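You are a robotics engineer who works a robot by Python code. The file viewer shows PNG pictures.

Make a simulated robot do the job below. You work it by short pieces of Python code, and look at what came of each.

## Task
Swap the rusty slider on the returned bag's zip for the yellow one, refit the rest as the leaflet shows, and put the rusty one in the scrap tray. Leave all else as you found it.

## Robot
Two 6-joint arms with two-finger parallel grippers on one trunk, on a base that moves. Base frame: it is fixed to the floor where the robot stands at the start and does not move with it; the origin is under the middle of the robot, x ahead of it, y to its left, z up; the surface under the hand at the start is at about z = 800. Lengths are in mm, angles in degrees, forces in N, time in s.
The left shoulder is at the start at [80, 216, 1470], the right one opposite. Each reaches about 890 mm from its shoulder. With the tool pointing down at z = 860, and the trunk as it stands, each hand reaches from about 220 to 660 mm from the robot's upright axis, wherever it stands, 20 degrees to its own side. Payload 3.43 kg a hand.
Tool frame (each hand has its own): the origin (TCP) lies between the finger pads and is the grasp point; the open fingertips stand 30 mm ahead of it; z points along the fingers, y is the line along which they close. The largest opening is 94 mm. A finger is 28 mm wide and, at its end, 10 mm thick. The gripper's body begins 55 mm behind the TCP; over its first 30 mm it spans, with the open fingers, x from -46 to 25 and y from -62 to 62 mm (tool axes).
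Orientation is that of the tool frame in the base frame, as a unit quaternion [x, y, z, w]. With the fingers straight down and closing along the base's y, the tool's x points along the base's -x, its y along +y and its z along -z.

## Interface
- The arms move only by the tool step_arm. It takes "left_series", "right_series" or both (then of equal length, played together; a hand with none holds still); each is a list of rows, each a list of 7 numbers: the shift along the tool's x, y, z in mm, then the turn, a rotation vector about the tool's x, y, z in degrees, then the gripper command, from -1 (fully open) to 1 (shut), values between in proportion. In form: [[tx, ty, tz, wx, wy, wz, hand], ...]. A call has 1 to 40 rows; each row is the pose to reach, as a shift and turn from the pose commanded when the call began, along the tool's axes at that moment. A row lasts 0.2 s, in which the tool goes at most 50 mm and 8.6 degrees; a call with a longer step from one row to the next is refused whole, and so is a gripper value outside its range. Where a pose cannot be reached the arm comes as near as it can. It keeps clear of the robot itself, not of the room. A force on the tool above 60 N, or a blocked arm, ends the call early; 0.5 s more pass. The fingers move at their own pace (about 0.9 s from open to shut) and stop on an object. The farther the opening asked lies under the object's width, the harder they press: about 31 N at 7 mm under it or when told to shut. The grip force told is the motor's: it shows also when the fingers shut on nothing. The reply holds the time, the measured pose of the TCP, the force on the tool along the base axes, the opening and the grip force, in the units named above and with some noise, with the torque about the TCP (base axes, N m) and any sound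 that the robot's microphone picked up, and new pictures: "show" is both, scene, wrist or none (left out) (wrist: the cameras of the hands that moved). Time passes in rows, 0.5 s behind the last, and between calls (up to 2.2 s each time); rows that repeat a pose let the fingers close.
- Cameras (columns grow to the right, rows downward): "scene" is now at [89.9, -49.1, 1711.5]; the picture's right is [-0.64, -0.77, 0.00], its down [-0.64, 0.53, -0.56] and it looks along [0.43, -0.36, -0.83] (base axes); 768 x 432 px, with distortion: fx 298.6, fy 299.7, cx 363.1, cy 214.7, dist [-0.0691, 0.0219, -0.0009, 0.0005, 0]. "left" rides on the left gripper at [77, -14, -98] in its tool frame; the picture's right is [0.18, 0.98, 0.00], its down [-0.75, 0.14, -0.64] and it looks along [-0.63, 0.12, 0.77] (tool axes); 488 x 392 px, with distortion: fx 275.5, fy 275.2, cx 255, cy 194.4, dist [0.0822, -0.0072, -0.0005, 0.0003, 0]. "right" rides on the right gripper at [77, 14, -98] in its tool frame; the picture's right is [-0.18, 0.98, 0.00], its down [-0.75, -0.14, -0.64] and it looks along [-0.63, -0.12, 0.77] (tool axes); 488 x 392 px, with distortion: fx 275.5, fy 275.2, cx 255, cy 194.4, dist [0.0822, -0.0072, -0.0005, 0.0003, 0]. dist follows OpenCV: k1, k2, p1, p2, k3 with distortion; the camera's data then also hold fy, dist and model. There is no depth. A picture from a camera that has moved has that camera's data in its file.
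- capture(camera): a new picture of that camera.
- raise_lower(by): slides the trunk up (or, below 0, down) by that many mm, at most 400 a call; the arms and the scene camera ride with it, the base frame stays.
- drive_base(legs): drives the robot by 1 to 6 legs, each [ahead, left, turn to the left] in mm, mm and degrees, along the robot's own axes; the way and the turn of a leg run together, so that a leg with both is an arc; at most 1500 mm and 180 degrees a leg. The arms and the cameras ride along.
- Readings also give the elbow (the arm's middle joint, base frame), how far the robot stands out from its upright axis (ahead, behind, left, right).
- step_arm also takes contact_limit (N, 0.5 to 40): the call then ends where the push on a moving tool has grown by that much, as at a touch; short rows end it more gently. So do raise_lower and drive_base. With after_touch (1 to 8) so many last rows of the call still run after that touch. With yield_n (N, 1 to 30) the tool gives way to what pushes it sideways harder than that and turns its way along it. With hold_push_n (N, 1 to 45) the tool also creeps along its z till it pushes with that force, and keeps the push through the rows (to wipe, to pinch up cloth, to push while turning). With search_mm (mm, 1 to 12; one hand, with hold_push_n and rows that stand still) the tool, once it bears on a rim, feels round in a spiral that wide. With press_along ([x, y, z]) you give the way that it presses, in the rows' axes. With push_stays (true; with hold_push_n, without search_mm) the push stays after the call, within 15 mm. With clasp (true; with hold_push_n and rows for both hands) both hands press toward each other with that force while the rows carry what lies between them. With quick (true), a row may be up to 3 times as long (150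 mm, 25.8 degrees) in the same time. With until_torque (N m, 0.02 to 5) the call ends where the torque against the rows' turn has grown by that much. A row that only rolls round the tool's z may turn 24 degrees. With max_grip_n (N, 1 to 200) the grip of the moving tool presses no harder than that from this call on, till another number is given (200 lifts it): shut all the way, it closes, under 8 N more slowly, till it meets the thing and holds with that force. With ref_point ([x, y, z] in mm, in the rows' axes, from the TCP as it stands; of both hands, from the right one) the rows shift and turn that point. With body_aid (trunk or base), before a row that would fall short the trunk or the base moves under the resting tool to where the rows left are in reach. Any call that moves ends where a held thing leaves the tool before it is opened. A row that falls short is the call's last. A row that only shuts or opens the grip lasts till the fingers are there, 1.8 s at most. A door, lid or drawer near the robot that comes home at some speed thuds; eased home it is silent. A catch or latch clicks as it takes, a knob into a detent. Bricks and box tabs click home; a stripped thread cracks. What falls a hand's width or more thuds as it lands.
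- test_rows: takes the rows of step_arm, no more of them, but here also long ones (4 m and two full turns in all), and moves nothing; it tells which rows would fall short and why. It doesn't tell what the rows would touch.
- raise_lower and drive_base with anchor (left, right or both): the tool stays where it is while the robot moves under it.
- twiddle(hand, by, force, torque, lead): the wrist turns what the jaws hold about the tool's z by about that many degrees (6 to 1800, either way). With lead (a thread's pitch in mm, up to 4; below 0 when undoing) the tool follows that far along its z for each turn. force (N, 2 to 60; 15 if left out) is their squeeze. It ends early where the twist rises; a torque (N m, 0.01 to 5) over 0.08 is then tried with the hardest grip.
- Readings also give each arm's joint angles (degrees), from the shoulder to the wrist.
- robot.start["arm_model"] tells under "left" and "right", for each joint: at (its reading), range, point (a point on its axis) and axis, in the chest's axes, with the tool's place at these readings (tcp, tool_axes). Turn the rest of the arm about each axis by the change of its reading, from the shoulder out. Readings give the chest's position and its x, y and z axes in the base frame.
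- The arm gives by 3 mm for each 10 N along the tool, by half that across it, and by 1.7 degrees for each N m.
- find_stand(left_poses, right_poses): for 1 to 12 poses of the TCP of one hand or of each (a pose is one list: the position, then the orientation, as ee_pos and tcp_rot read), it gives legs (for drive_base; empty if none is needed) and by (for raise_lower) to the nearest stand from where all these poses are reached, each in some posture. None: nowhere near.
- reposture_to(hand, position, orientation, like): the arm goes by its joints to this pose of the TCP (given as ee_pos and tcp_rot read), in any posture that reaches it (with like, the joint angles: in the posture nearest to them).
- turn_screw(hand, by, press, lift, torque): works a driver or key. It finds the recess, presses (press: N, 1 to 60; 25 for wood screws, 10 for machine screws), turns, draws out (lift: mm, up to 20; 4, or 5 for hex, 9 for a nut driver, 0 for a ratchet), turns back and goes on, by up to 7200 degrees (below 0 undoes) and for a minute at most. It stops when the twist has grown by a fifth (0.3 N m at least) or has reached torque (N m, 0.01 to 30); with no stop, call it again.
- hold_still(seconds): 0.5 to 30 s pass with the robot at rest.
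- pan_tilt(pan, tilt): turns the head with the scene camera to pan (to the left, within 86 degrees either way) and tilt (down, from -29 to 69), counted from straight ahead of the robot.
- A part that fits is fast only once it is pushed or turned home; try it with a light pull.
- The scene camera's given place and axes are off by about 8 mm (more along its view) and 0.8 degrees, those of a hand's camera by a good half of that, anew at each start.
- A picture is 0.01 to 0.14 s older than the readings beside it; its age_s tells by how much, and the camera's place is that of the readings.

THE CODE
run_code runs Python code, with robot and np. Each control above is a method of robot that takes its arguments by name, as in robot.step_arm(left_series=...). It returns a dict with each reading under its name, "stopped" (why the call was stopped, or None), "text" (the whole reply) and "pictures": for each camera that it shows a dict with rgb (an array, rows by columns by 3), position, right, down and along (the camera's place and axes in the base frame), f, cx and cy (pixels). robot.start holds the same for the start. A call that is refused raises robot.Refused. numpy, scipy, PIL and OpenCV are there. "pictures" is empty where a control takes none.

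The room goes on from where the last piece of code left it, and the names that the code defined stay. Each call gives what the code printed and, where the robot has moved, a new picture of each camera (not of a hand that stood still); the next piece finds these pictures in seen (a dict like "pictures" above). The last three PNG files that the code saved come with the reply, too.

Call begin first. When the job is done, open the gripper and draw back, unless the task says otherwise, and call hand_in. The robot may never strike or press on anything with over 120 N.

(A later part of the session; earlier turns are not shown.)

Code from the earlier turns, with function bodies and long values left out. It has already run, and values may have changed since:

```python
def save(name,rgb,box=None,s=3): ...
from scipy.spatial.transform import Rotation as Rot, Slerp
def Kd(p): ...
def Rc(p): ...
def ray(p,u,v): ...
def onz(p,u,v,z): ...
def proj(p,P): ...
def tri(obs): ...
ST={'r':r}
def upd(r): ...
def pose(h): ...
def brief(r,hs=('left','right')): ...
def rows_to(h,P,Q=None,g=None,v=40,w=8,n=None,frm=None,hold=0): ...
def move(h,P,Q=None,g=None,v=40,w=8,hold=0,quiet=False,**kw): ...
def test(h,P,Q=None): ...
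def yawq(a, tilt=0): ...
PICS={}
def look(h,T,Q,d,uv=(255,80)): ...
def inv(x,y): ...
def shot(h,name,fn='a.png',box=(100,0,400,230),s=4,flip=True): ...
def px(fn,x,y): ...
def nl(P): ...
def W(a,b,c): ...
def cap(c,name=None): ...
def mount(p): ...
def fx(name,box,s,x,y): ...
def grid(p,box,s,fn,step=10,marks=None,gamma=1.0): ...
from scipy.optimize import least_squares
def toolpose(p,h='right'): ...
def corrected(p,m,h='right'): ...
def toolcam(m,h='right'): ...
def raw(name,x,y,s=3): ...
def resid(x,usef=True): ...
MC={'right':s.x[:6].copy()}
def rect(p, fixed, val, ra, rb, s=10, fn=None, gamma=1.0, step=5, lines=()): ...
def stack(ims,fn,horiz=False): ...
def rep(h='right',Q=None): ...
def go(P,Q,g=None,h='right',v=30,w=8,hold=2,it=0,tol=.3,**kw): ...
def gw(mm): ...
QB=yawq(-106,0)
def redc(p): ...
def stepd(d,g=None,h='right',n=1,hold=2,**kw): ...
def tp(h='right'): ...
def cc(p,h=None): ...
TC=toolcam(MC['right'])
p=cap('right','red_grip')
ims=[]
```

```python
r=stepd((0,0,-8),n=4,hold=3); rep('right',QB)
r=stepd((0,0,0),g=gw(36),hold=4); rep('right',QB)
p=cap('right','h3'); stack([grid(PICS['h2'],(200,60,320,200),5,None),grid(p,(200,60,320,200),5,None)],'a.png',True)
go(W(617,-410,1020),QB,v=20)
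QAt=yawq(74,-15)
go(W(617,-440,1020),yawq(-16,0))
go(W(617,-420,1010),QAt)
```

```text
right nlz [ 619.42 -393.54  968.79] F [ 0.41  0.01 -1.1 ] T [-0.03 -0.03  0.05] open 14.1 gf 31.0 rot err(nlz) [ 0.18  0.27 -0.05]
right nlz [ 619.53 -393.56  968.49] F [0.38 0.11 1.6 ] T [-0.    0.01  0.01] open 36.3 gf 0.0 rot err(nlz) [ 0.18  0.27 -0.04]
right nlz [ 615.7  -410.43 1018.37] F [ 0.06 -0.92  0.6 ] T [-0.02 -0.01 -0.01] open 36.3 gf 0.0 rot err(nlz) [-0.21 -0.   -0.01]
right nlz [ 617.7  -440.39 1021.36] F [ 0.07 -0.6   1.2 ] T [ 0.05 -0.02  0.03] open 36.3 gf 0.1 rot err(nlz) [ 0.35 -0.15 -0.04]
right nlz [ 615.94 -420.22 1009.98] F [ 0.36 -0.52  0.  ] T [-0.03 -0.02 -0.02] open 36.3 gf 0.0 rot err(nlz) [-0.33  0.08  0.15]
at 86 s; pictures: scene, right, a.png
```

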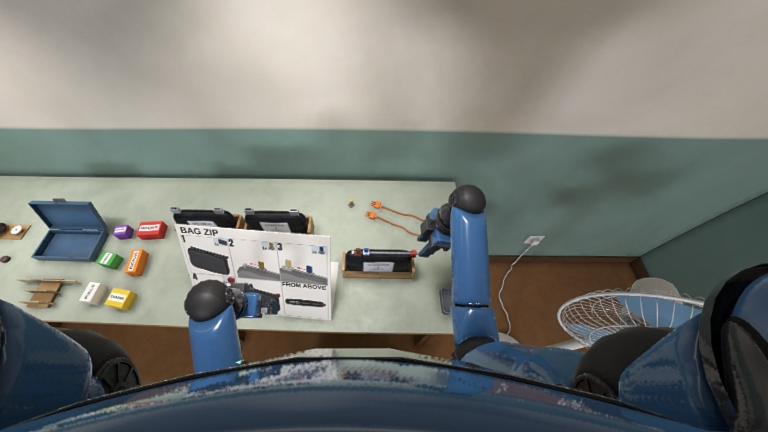

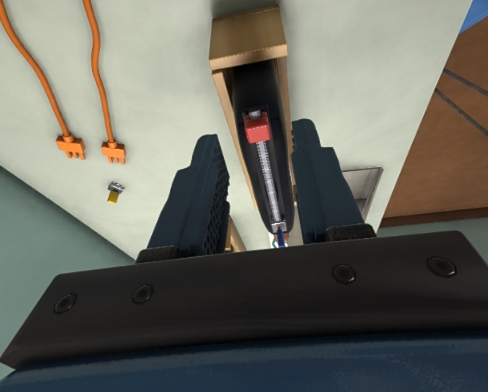

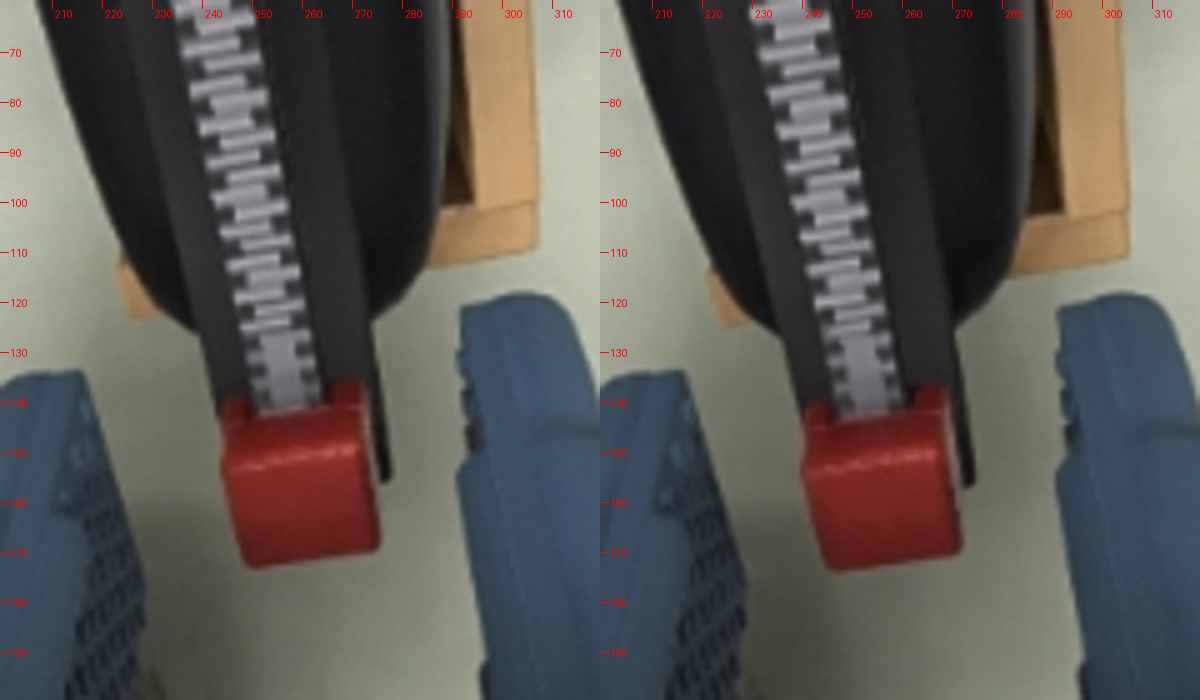

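```python
go(W(617,-470,1020),QAt)
MC['left']=np.zeros(6)
print(nl(pose('left')[0]))
test('left',W(450,-290,1030),yawq(-40,-8))
go(W(450,-290,1030),yawq(-40,-8),h='left')
test('left',W(617,-290,1030),QB)
```

```text
right nlz [ 617.24 -468.95 1020.  ] F [-0.29 -0.08  0.7 ] T [-0.02  0.   -0.04] open 36.3 gf 0.0 rot err(nlz) [0.09 0.   0.13]
[ 429.67   17.7  1025.6 ]
every row is in reach
left nlz [ 448.71 -289.77 1029.94] F [-0.15  0.89  0.7 ] T [0.05 0.   0.  ] open 93.7 gf 0.1 rot err(nlz) [-0.1  -0.05  0.16]
every row is in reach
at 90 s; pictures: scene, right, left
```

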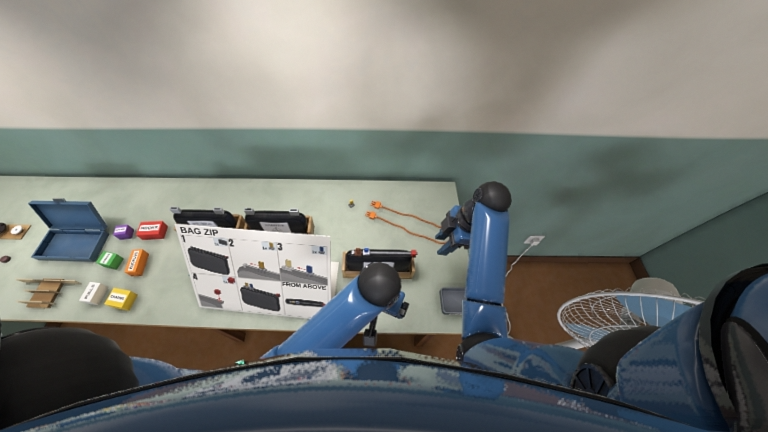

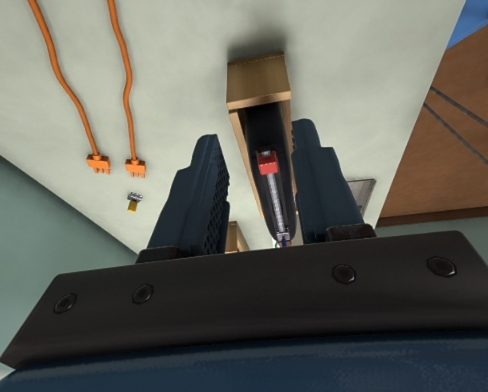

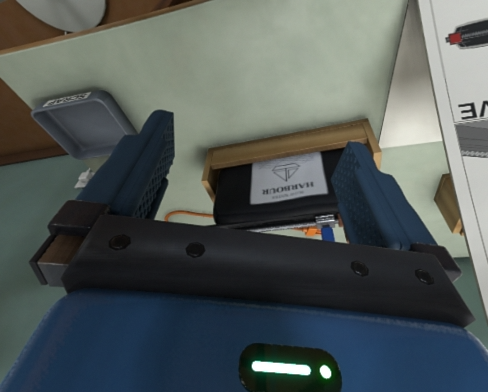

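```python
go(W(540,-300,1030),QB,h='left')
go(W(618,-295,1010),QB,h='left',g=gw(70),v=20)
print(ST['r']['left_elbow'],nl(ST['r']['left_elbow']))
S=cap('scene'); save('a.png',S['rgb'],(290,170,520,320),5)
```

```text
left nlz [ 542.1  -298.12 1028.79] F [ 0.33 -0.43  1.1 ] T [-0.05 -0.03  0.01] open 93.7 gf 0.1 rot err(nlz) [ 0.12  0.07 -0.08]
left nlz [ 615.58 -299.24 1009.38] F [-0.41 -0.74  0.5 ] T [-0.03  0.    0.03] open 70.0 gf 0.1 rot err(nlz) [ 0.13  0.05 -0.16]
[307.1, -214.4, 1172.7] [ 354.3  -121.47 1172.7 ]
at 94 s; pictures: scene, left, a.png
```

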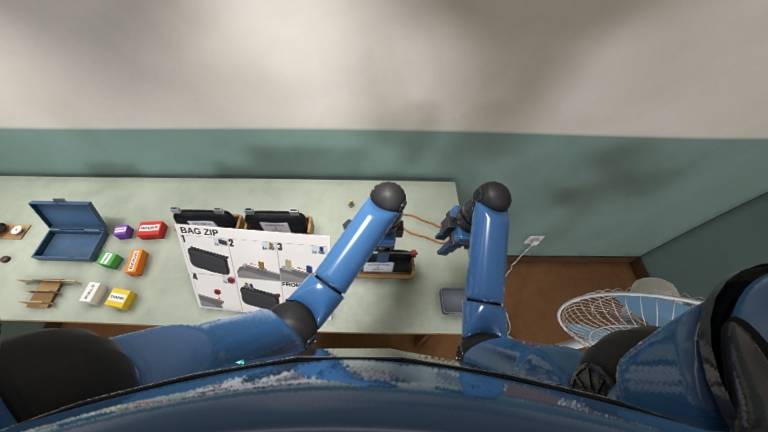

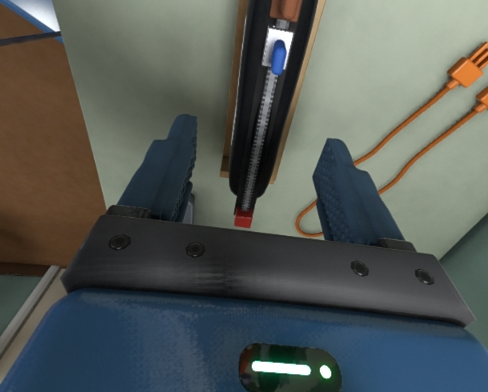

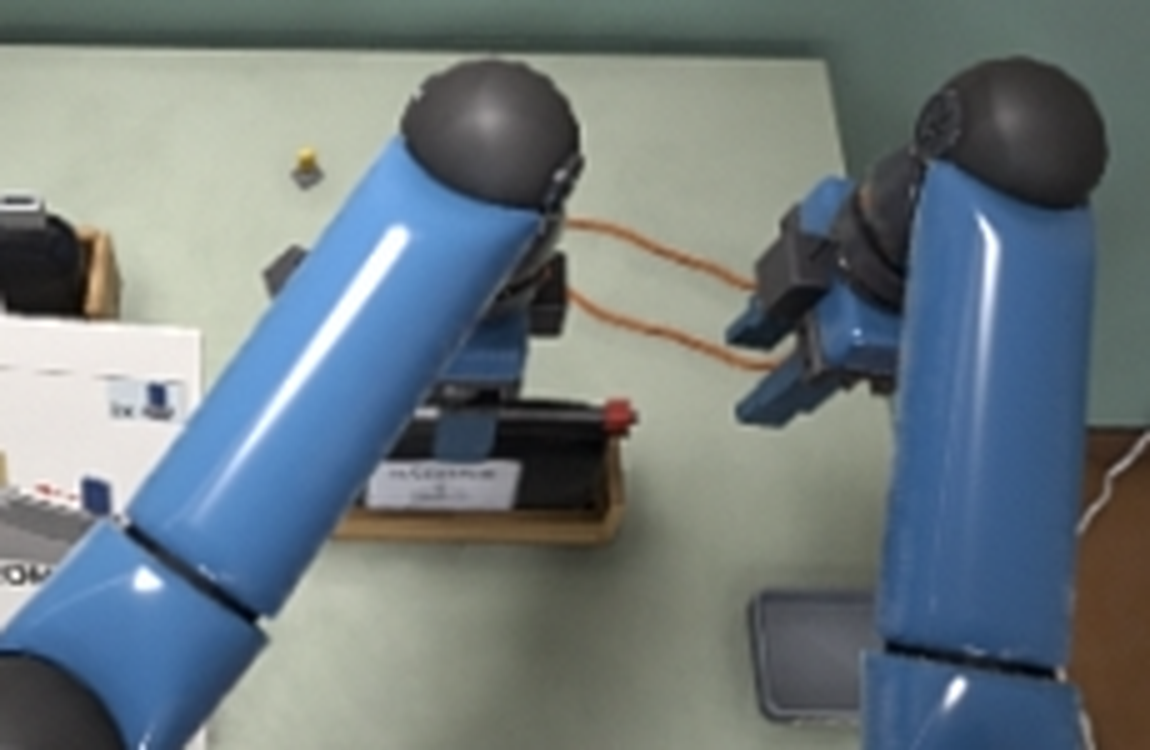

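```python
p=cap('left','lh1')
grid(robot.start['pictures']['left'],(130,90,390,200),5,'a.png')
grid(p,(160,0,360,240),4,'b.png',marks=proj(cc(p),[W(617,-395,948),W(617.3,-256.5,970),W(617,-300,941.5),W(617,-350,941.5)]));
```

```text
at 94 s; pictures: a.png, b.png
```

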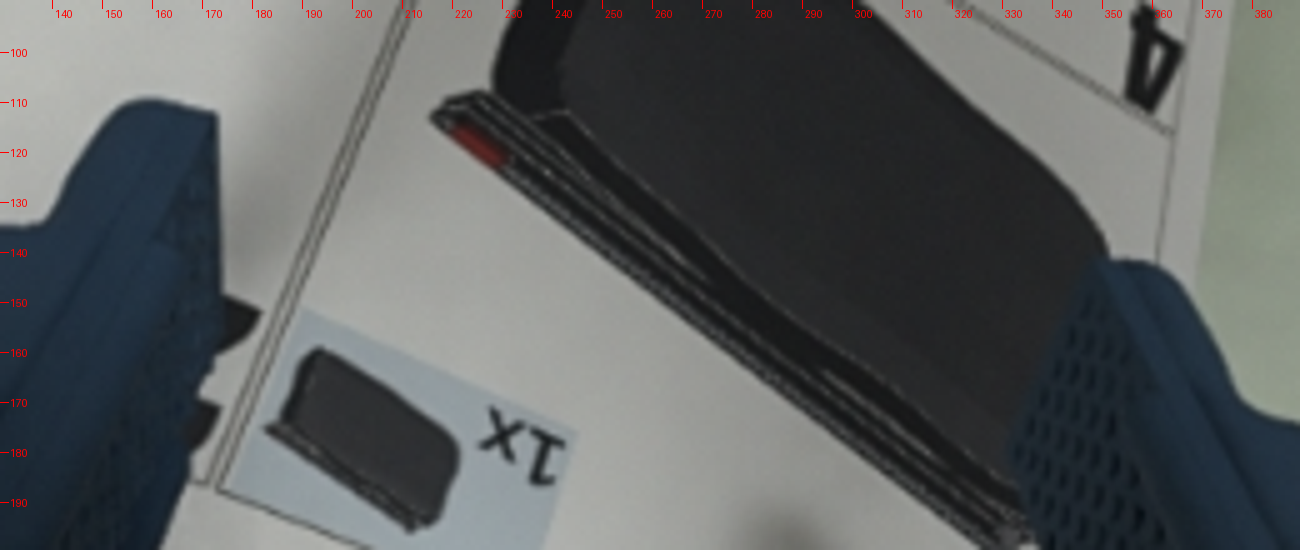

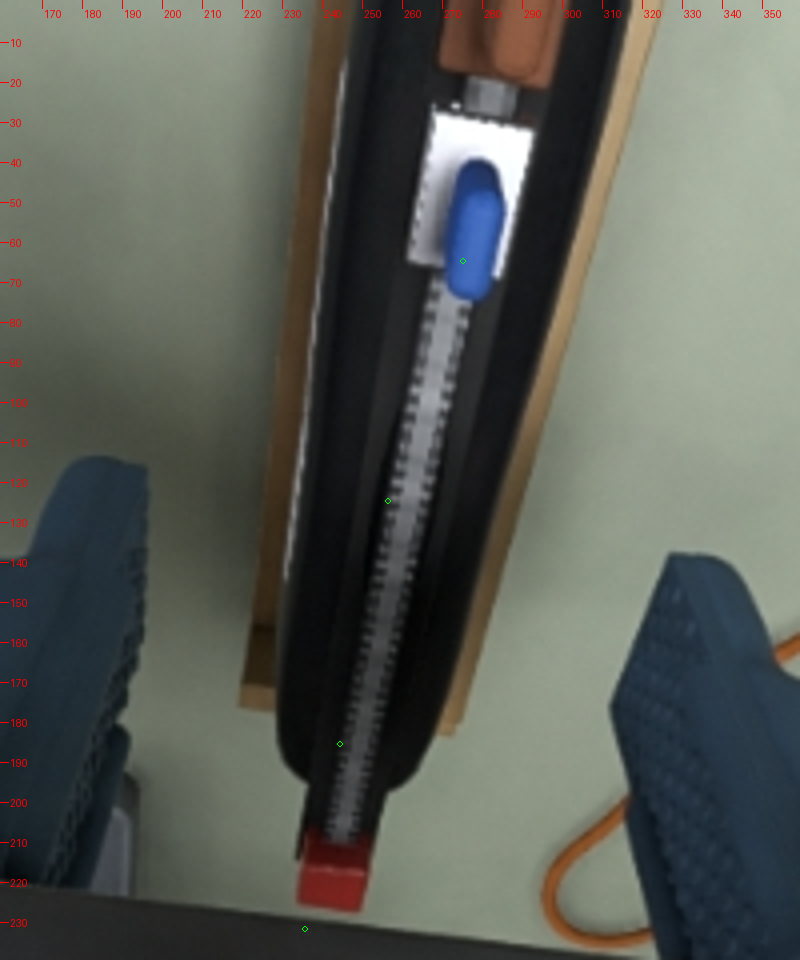

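```python
def resl(m):
    tc=toolcam(m,'left'); out=[]
    for uv,P in [((173,112),(13.3,-46.85,29.3)),((348.8,141.3),(13.3,46.85,29.3)),((330.5,182),(-13.3,46.85,29.3)),((196.3,116),(13.3,-35,29.3)),((326.8,137.5),(13.3,35,29.3)),((312,176),(-13.3,35,29.3))]:
        out+=list(proj(tc,P)[0]-uv)
    MC['left']=m; q=cc(PICS['lh1'])
    out+=list((proj(q,W(617.5,-395,948))[0]-(242.8,222))*.4)+list((proj(q,W(617.5,-256.5,970))[0]-(278,60.8))*.3)
    out+=list(m[:3]/4*.5)+list(m[3:]/.5*.5)
    return np.array(out)
sl=least_squares(resl,np.zeros(6)); print(sl.x,resl(sl.x))
q=cc(PICS['lh1'])
for uv in [(264,110),(252,170),(269,75)]: print(nl(onz(q,*uv,941.5)))
stack([rect(q,'z',915,(-200,-420),(655,580),s=6,step=10,lines=[('h',617.5)])],'a.png')
```

```text
[ 2.44 -0.81 -8.5   0.44 -0.52  0.55] [-0.35 -0.32 -0.35  0.16  0.33 -2.05  0.17 -0.02  0.47  0.62 -0.14  1.13 -0.65  0.98  0.22  0.54  0.3  -0.1  -1.06  0.44 -0.52  0.55]
[ 617.86 -292.65  941.5 ]
[ 617.96 -340.74  941.5 ]
[ 616.66 -271.22  941.5 ]
at 94 s; pictures: a.png
```

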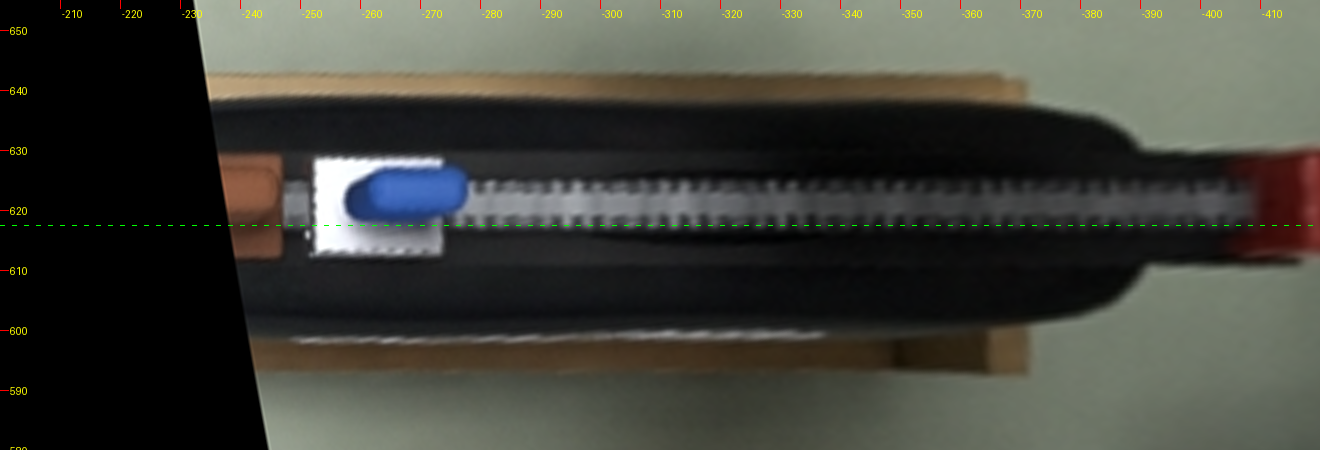

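```python
go(W(618,-295,985),QB,h='left',v=10,hold=3,contact_limit=4)
go(W(618,-295,928),QB,h='left',v=10,hold=3,contact_limit=4)
p=cap('left','lh2'); grid(p,(130,0,390,240),4,'a.png')
S=cap('scene'); save('b.png',S['rgb'],(290,170,520,320),5)
```

```text
left nlz [ 618.72 -293.69  985.84] F [-0.81 -1.17  0.6 ] T [-0.03  0.04  0.02] open 70.0 gf 0.0 rot err(nlz) [ 0.12  0.03 -0.14]
left nlz [ 620.3  -293.91  928.3 ] F [ 0.19  0.06 -0.3 ] T [-0.01  0.01  0.  ] open 70.0 gf 0.1 rot err(nlz) [-0.4   0.02  0.42]
at 99 s; pictures: scene, left, a.png, b.png
```

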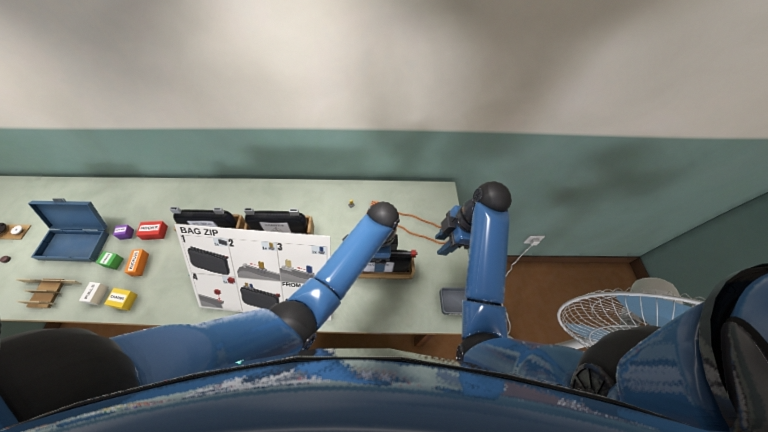

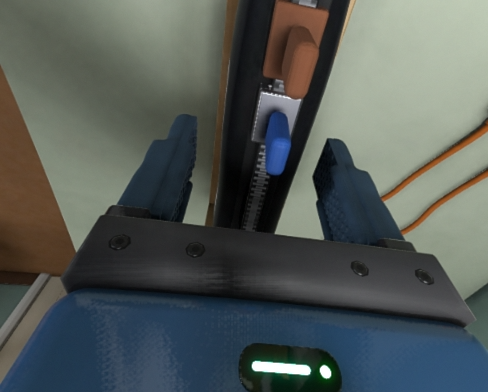

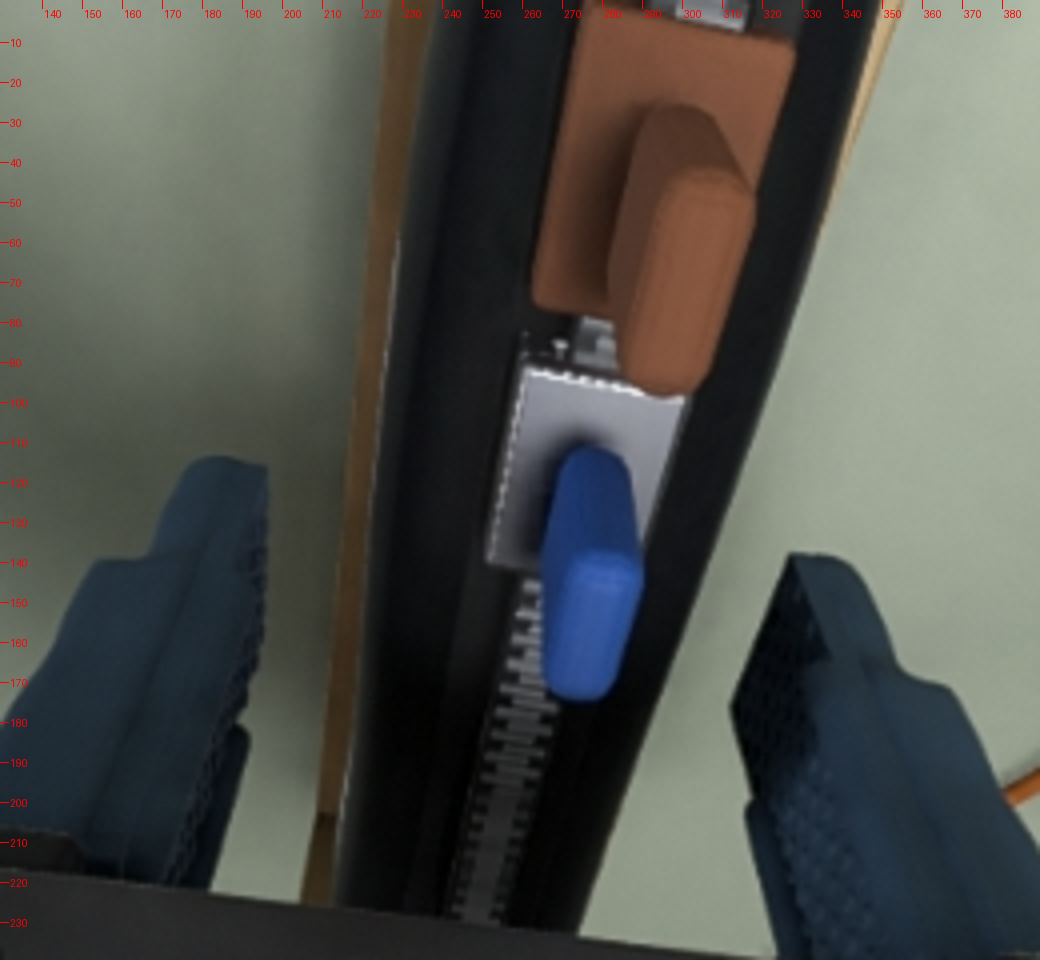

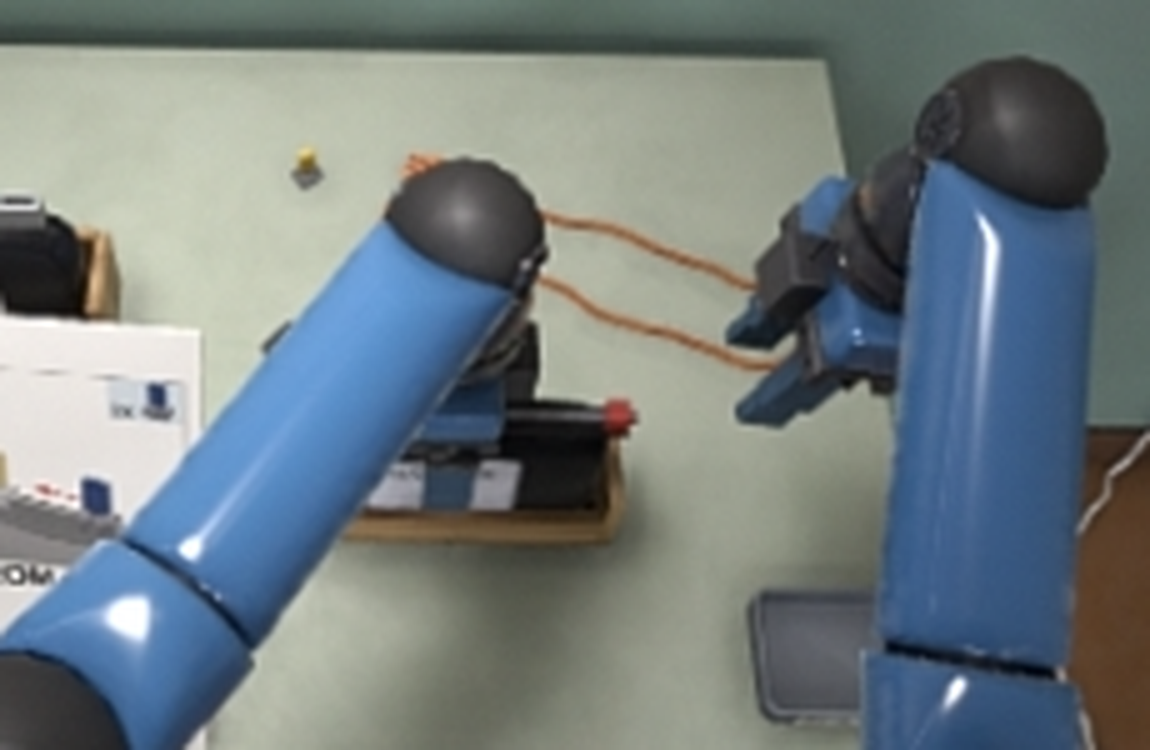

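```python
TL=toolcam(MC['left'],'left')
for uv in [(258,177),(249,222)]: print(onz(TL,*uv,-13.3))
print(onz(TL,277,157,-42))
stepd((-2,0,0),h='left'); rep('left',QB)
stepd((0,0,0),h='left',g=gw(46),hold=3)
stepd((0,0,0),h='left',g=1,hold=6,max_grip_n=25); rep('left',QB)
p=cap('left','lh3')
p=shot('right','r6','a.png',box=(180,60,340,240),s=5)
```

```text
[ 12.16  -2.62 -13.3 ]
[-14.94  -1.97 -13.3 ]
[ 40.71  -2.64 -42.  ]
left nlz [ 618.45 -294.59  929.18] F [-0.34 -0.62  0.8 ] T [ 0.01  0.   -0.01] open 70.0 gf 0.0 rot err(nlz) [-0.45 -0.01  0.42]
left nlz [ 619.15 -294.69  928.79] F [-0.56  0.15  0.  ] T [-0.01 -0.02  0.01] open 42.5 gf 23.4 rot err(nlz) [-0.39  0.09  0.4 ]
at 103 s; pictures: scene, left, a.png
```

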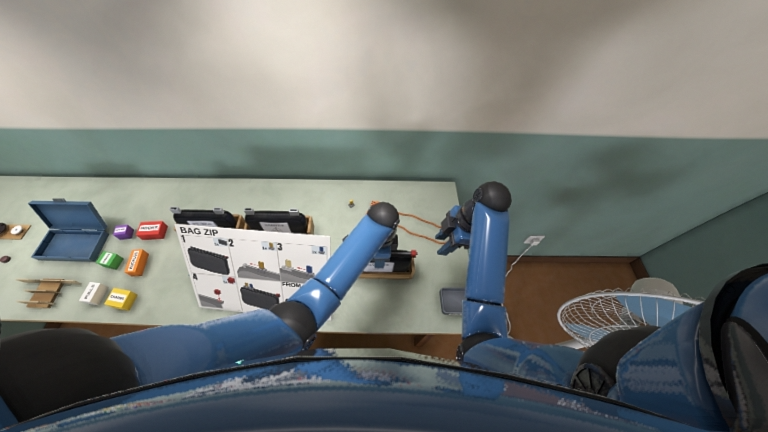

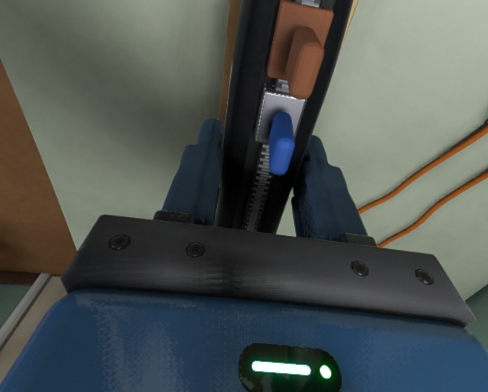

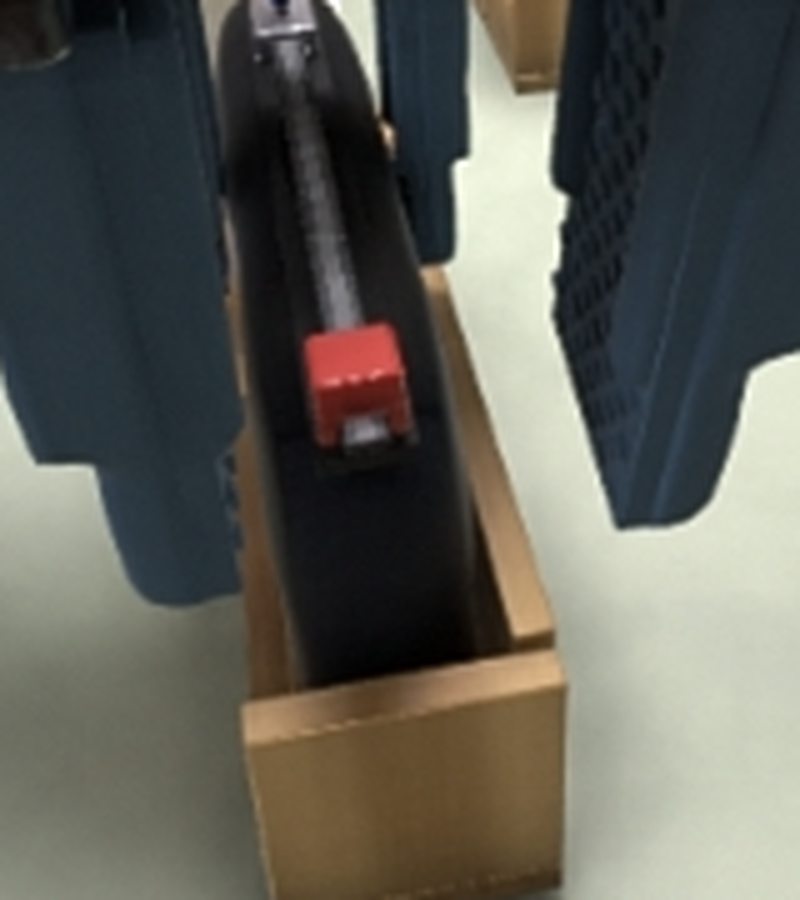

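```python
p=PICS['r6']; X=onz(cc(p),*px('a.png',353,352)[1:],947.9); print(nl(X))
zd=QAt.apply([0,0,1]); PG=W(618,-394,940)-29.3*zd; print(nl(PG))
test('right',PG-30*zd,QAt); test('right',PG,QAt)
go(PG-30*zd,QAt,v=12,hold=3,contact_limit=4)
p=shot('right','r7','a.png',box=(180,60,340,240),s=5)
S=cap('scene'); save('b.png',S['rgb'],(290,170,520,320),5)
```

```text
[ 618.11 -394.85  947.9 ]
[ 618.03 -401.6   968.3 ]
every row is in reach
every row is in reach
right nlz [ 620.16 -410.61  997.77] F [ 0.26  0.18 -0.4 ] T [ 0.01 -0.01 -0.02] open 36.3 gf 0.0 rot err(nlz) [ 0.07  0.04 -0.26]
at 107 s; pictures: scene, right, a.png, b.png
```

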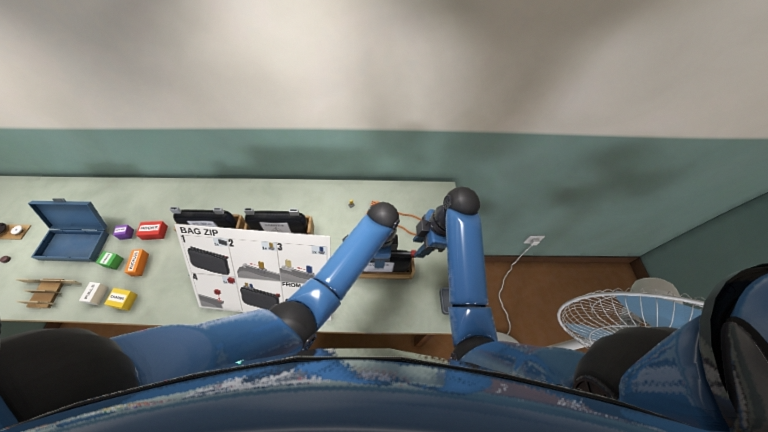

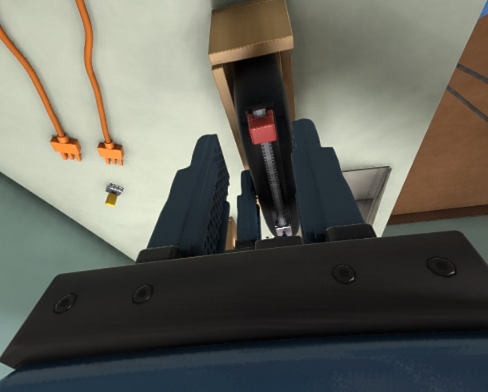

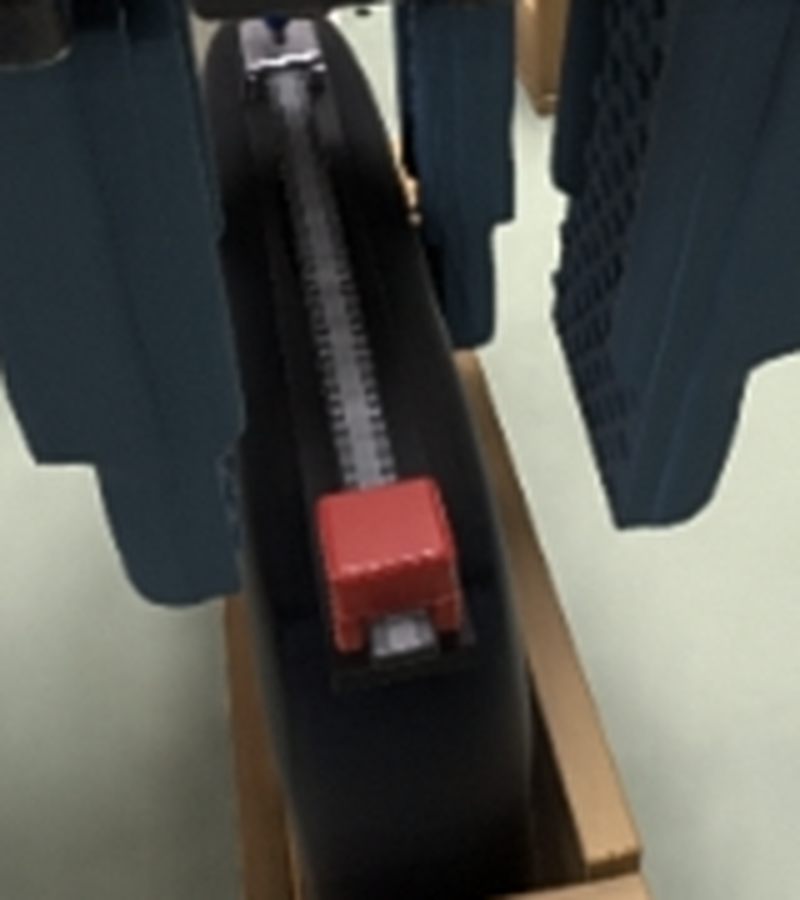

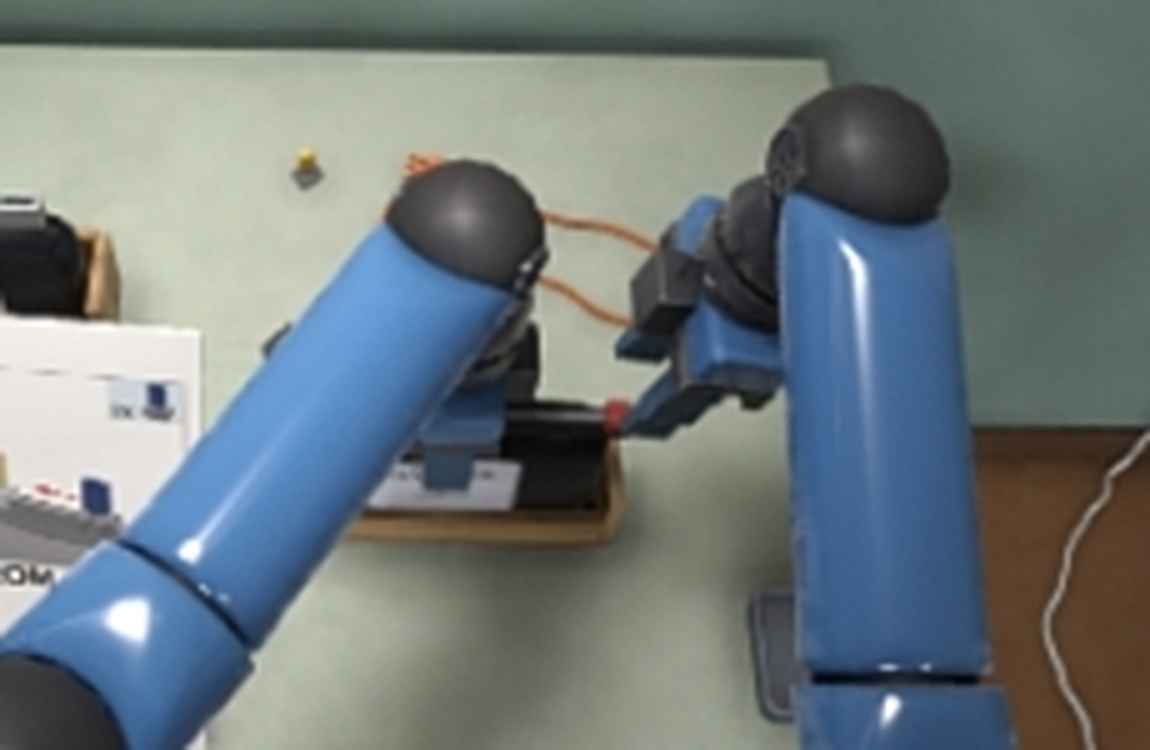

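```python
go(PG+W(.3,0,0),QAt,v=8,hold=3,contact_limit=4)
p=cap('right','r8')
def totool(P,h='right'):
    t,R=tp(h); return R.inv().apply(np.array(P)-t)
cs=[totool(W(618.3+a,-395+b,947.9)) for a in (-7.5,7.5) for b in (-7,7)]; print(np.mean(cs,0))
cs=np.array(cs); cs[:,1]-=cs[:,1].mean()
grid(p,(210,120,310,210),10,'a.png',marks=proj(TC,cs));
```

```text
right nlz [ 616.27 -401.89  967.87] F [-0.4   1.03  0.  ] T [-0.01 -0.05  0.01] open 36.3 gf 0.1 rot err(nlz) [ 0.06 -0.02  0.12]
[-1.44 -2.06 21.07]
at 109 s; pictures: scene, right, a.png
```

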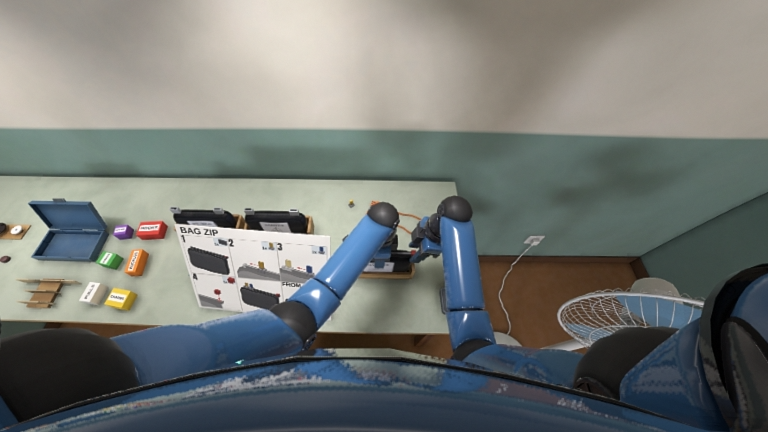

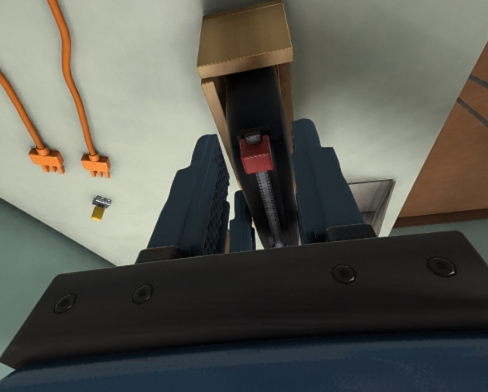

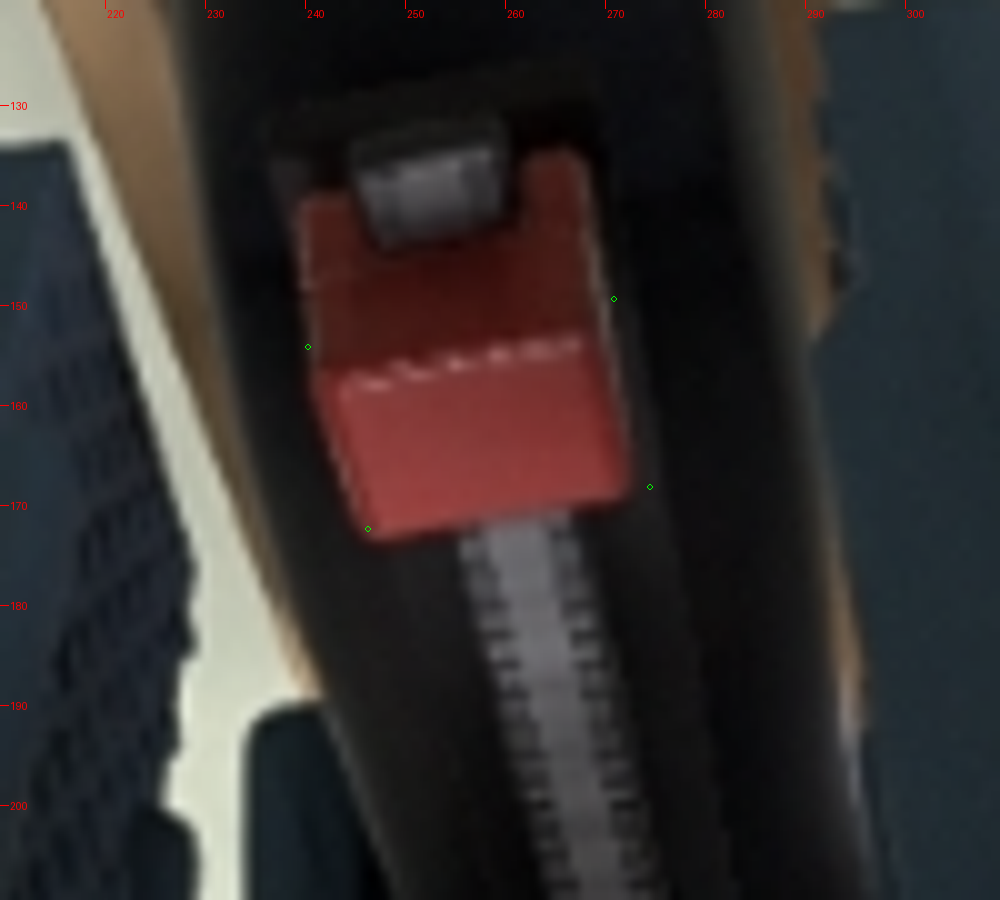

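```python
stepd((0,0,0),g=gw(22)); stepd((0,0,0),g=1,hold=3); REDG=rep('right',QAt)
cap('right','red_grip2')
ims=[grid(PICS['red_grip2'],(215,100,295,200),3,None)]
for i in range(5):
    r=stepd((0,0,2),n=2,hold=3); rep('right',QAt); print('   left F',nl(r['left_force']))
    ims.append(grid(cap('right'),(215,100,295,200),3,None))
    if abs(r['right_force'][2])>20: break
stack(ims,'a.png',True)
```

```text
right nlz [ 617.39 -401.19  967.05] F [-0.06  0.19 -0.7 ] T [-0.01  0.03 -0.01] open 14.3 gf 31.1 rot err(nlz) [0.08 0.01 0.14]
right nlz [ 616.35 -401.53  968.97] F [ 2.43  0.59 -2.9 ] T [-0.04 -0.05 -0.02] open 14.3 gf 31.5 rot err(nlz) [-0.1  -0.17  0.05]
   left F [-2.02 -0.58  1.9 ]
right nlz [ 616.49 -401.55  970.34] F [ 2.29  1.07 -4.2 ] T [-0.15 -0.05  0.  ] open 14.3 gf 30.8 rot err(nlz) [-0.38 -0.12  0.08]
   left F [-2.14 -0.51  3.8 ]
right nlz [ 616.45 -400.34  974.59] F [ 0.04  0.22 -0.8 ] T [-0.01 -0.01  0.  ] open 14.3 gf 31.2 rot err(nlz) [ 0.02 -0.14  0.13]
  > heard: pop
   left F [ 0.14 -1.21  3.2 ]
right nlz [ 617.16 -401.45  975.  ] F [-0.36 -0.21 -0.2 ] T [-0.01 -0.03  0.01] open 14.3 gf 30.8 rot err(nlz) [-0.06 -0.14  0.04]
   left F [-0.33 -1.03  2.6 ]
right nlz [ 616.72 -401.19  976.46] F [ 0.32 -0.01  1.1 ] T [0.   0.   0.02] open 14.3 gf 30.8 rot err(nlz) [-0.02 -0.12  0.06]
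   left F [-0.01 -1.04  1.9 ]
at 117 s; pictures: scene, right, a.png
```

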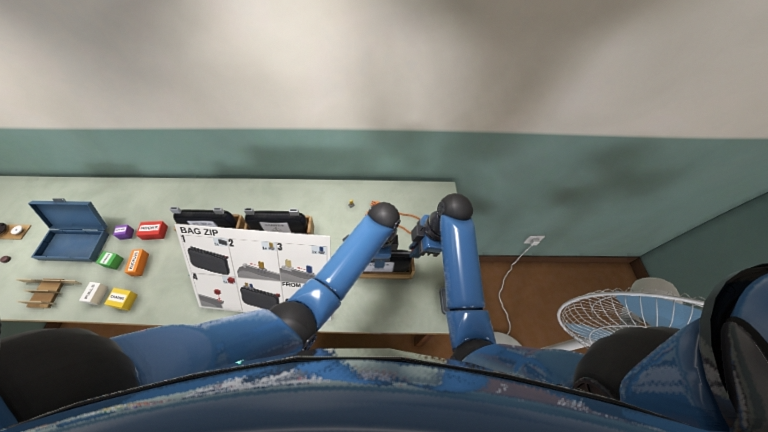

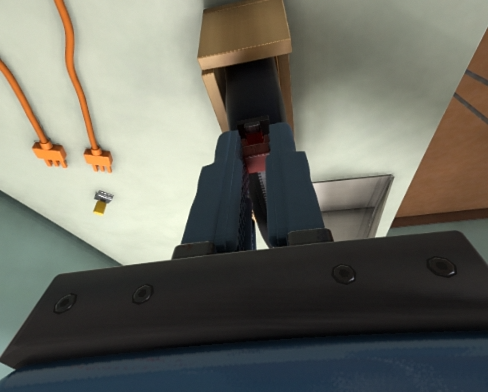

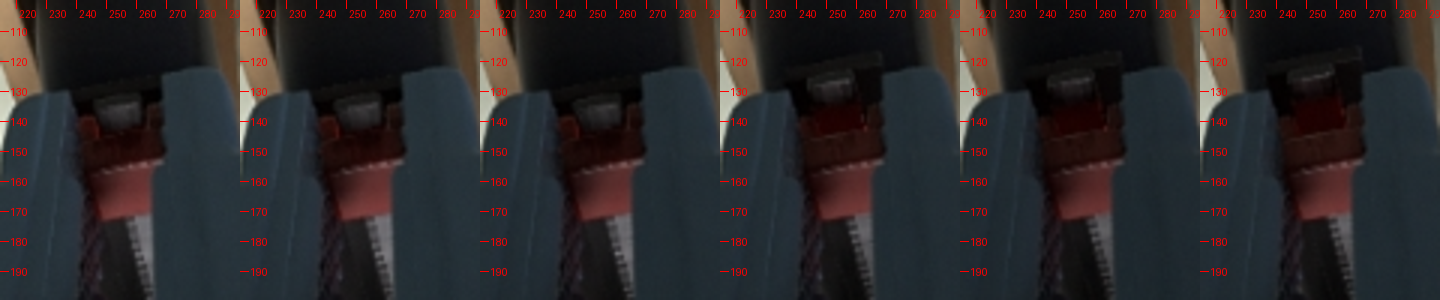

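```python
stepd((0,-5,30),n=3); 
shot('right','tip1','a.png',box=(200,60,320,200),s=7)
go(W(495,-425,1000),QAt,v=25)
test('right',W(495,-425,835),QAt)
go(W(495,-425,860),QAt,v=25,hold=3)
print(nl(ST['r']['right_elbow']))
```

```text
right nlz [ 494.67 -426.12 1001.35] F [-0.16 -0.15 -0.5 ] T [ 0.02 -0.02 -0.01] open 14.3 gf 30.7 rot err(nlz) [-0.03 -0.06  0.13]
every row is in reach
right nlz [ 494.05 -423.23  856.69] F [ 0.26 -0.55  0.2 ] T [-0.    0.01 -0.01] open 14.3 gf 30.8 rot err(nlz) [-0.03 -0.1   0.1 ]
[ 187.55 -459.31 1143.9 ]
at 121 s; pictures: scene, right, a.png
```

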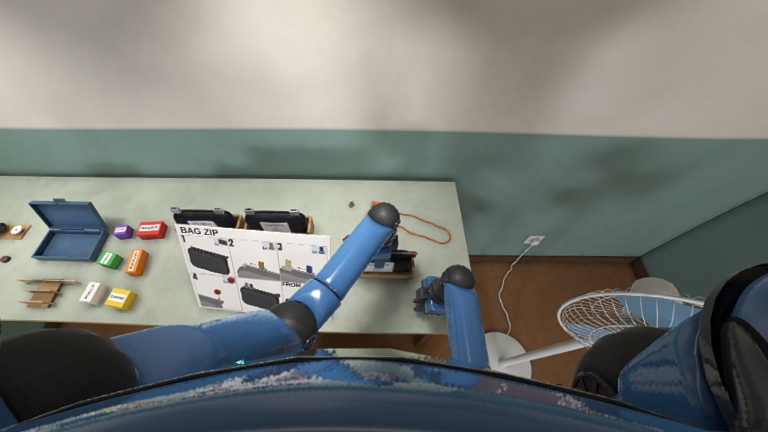

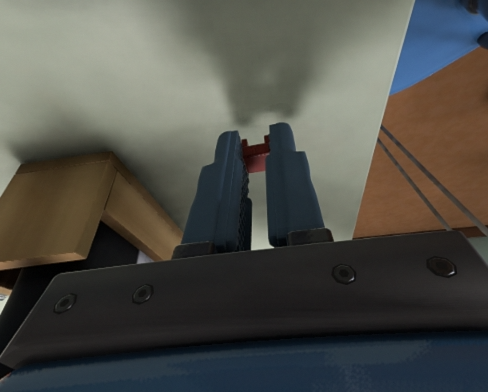

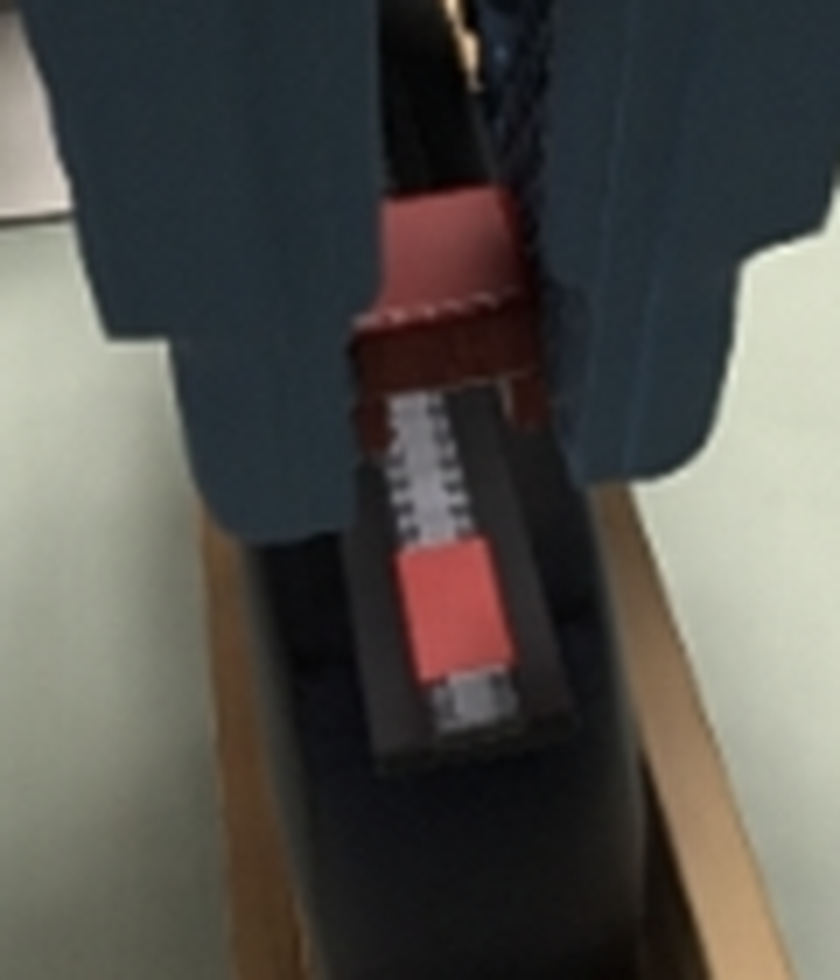

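```python
r=stepd((0,0,-14),n=3,contact_limit=3); rep('right',QAt)
for i in range(10):
    r=stepd((0,0,-1.5),n=1,hold=3); t,_=rep('right',QAt)
    if r['right_force'][2]>1.8: break
p=cap('right','red_down'); grid(p,(200,100,320,200),8,'a.png');
```

```text
right nlz [ 495.12 -423.14  843.84] F [ 1.13 -0.3  -0.6 ] T [ 0.    0.   -0.01] open 14.3 gf 30.6 rot err(nlz) [-0.05 -0.1   0.15]
right nlz [ 495.71 -424.18  842.38] F [-0.22  0.04  0.  ] T [ 0.02 -0.    0.  ] open 14.3 gf 31.1 rot err(nlz) [-0.03 -0.08  0.07]
right nlz [ 495.99 -423.19  840.57] F [-0.67  0.54  0.4 ] T [-0.01  0.01  0.02] open 14.3 gf 30.9 rot err(nlz) [-0.04 -0.09  0.05]
right nlz [ 496.45 -424.93  839.09] F [0.45 0.23 0.2 ] T [ 0.    0.02 -0.02] open 14.3 gf 30.9 rot err(nlz) [-0.08 -0.07  0.05]
right nlz [ 495.57 -425.38  838.1 ] F [-0.16 -0.15  0.4 ] T [ 0.02 -0.03  0.  ] open 14.3 gf 31.3 rot err(nlz) [-0.08 -0.07  0.06]
right nlz [ 496.58 -424.88  836.35] F [-0.29 -0.08  0.4 ] T [-0.02  0.05 -0.03] open 14.3 gf 31.1 rot err(nlz) [-0.04 -0.07  0.06]
right nlz [ 496.72 -424.9   835.19] F [ 0.   0.  -0.5] T [-0.06  0.02  0.01] open 14.3 gf 31.2 rot err(nlz) [-0.05 -0.09  0.08]
right nlz [ 496.41 -424.76  834.43] F [-0.07  0.6   0.1 ] T [-0.02  0.02  0.02] open 14.3 gf 31.3 rot err(nlz) [-0.03 -0.06  0.04]
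right nlz [ 495.53 -424.8   833.41] F [ 0.49 -0.27  0.4 ] T [ 0.01  0.01 -0.03] open 14.3 gf 31.2 rot err(nlz) [-0.04 -0.09  0.1 ]
right nlz [ 495.54 -424.82  833.29] F [-1.13 -0.43  5.8 ] T [-0.01  0.05  0.02] open 14.3 gf 31.0 rot err(nlz) [-0.06 -0.1   0.1 ]
at 131 s; pictures: scene, right, a.png
```

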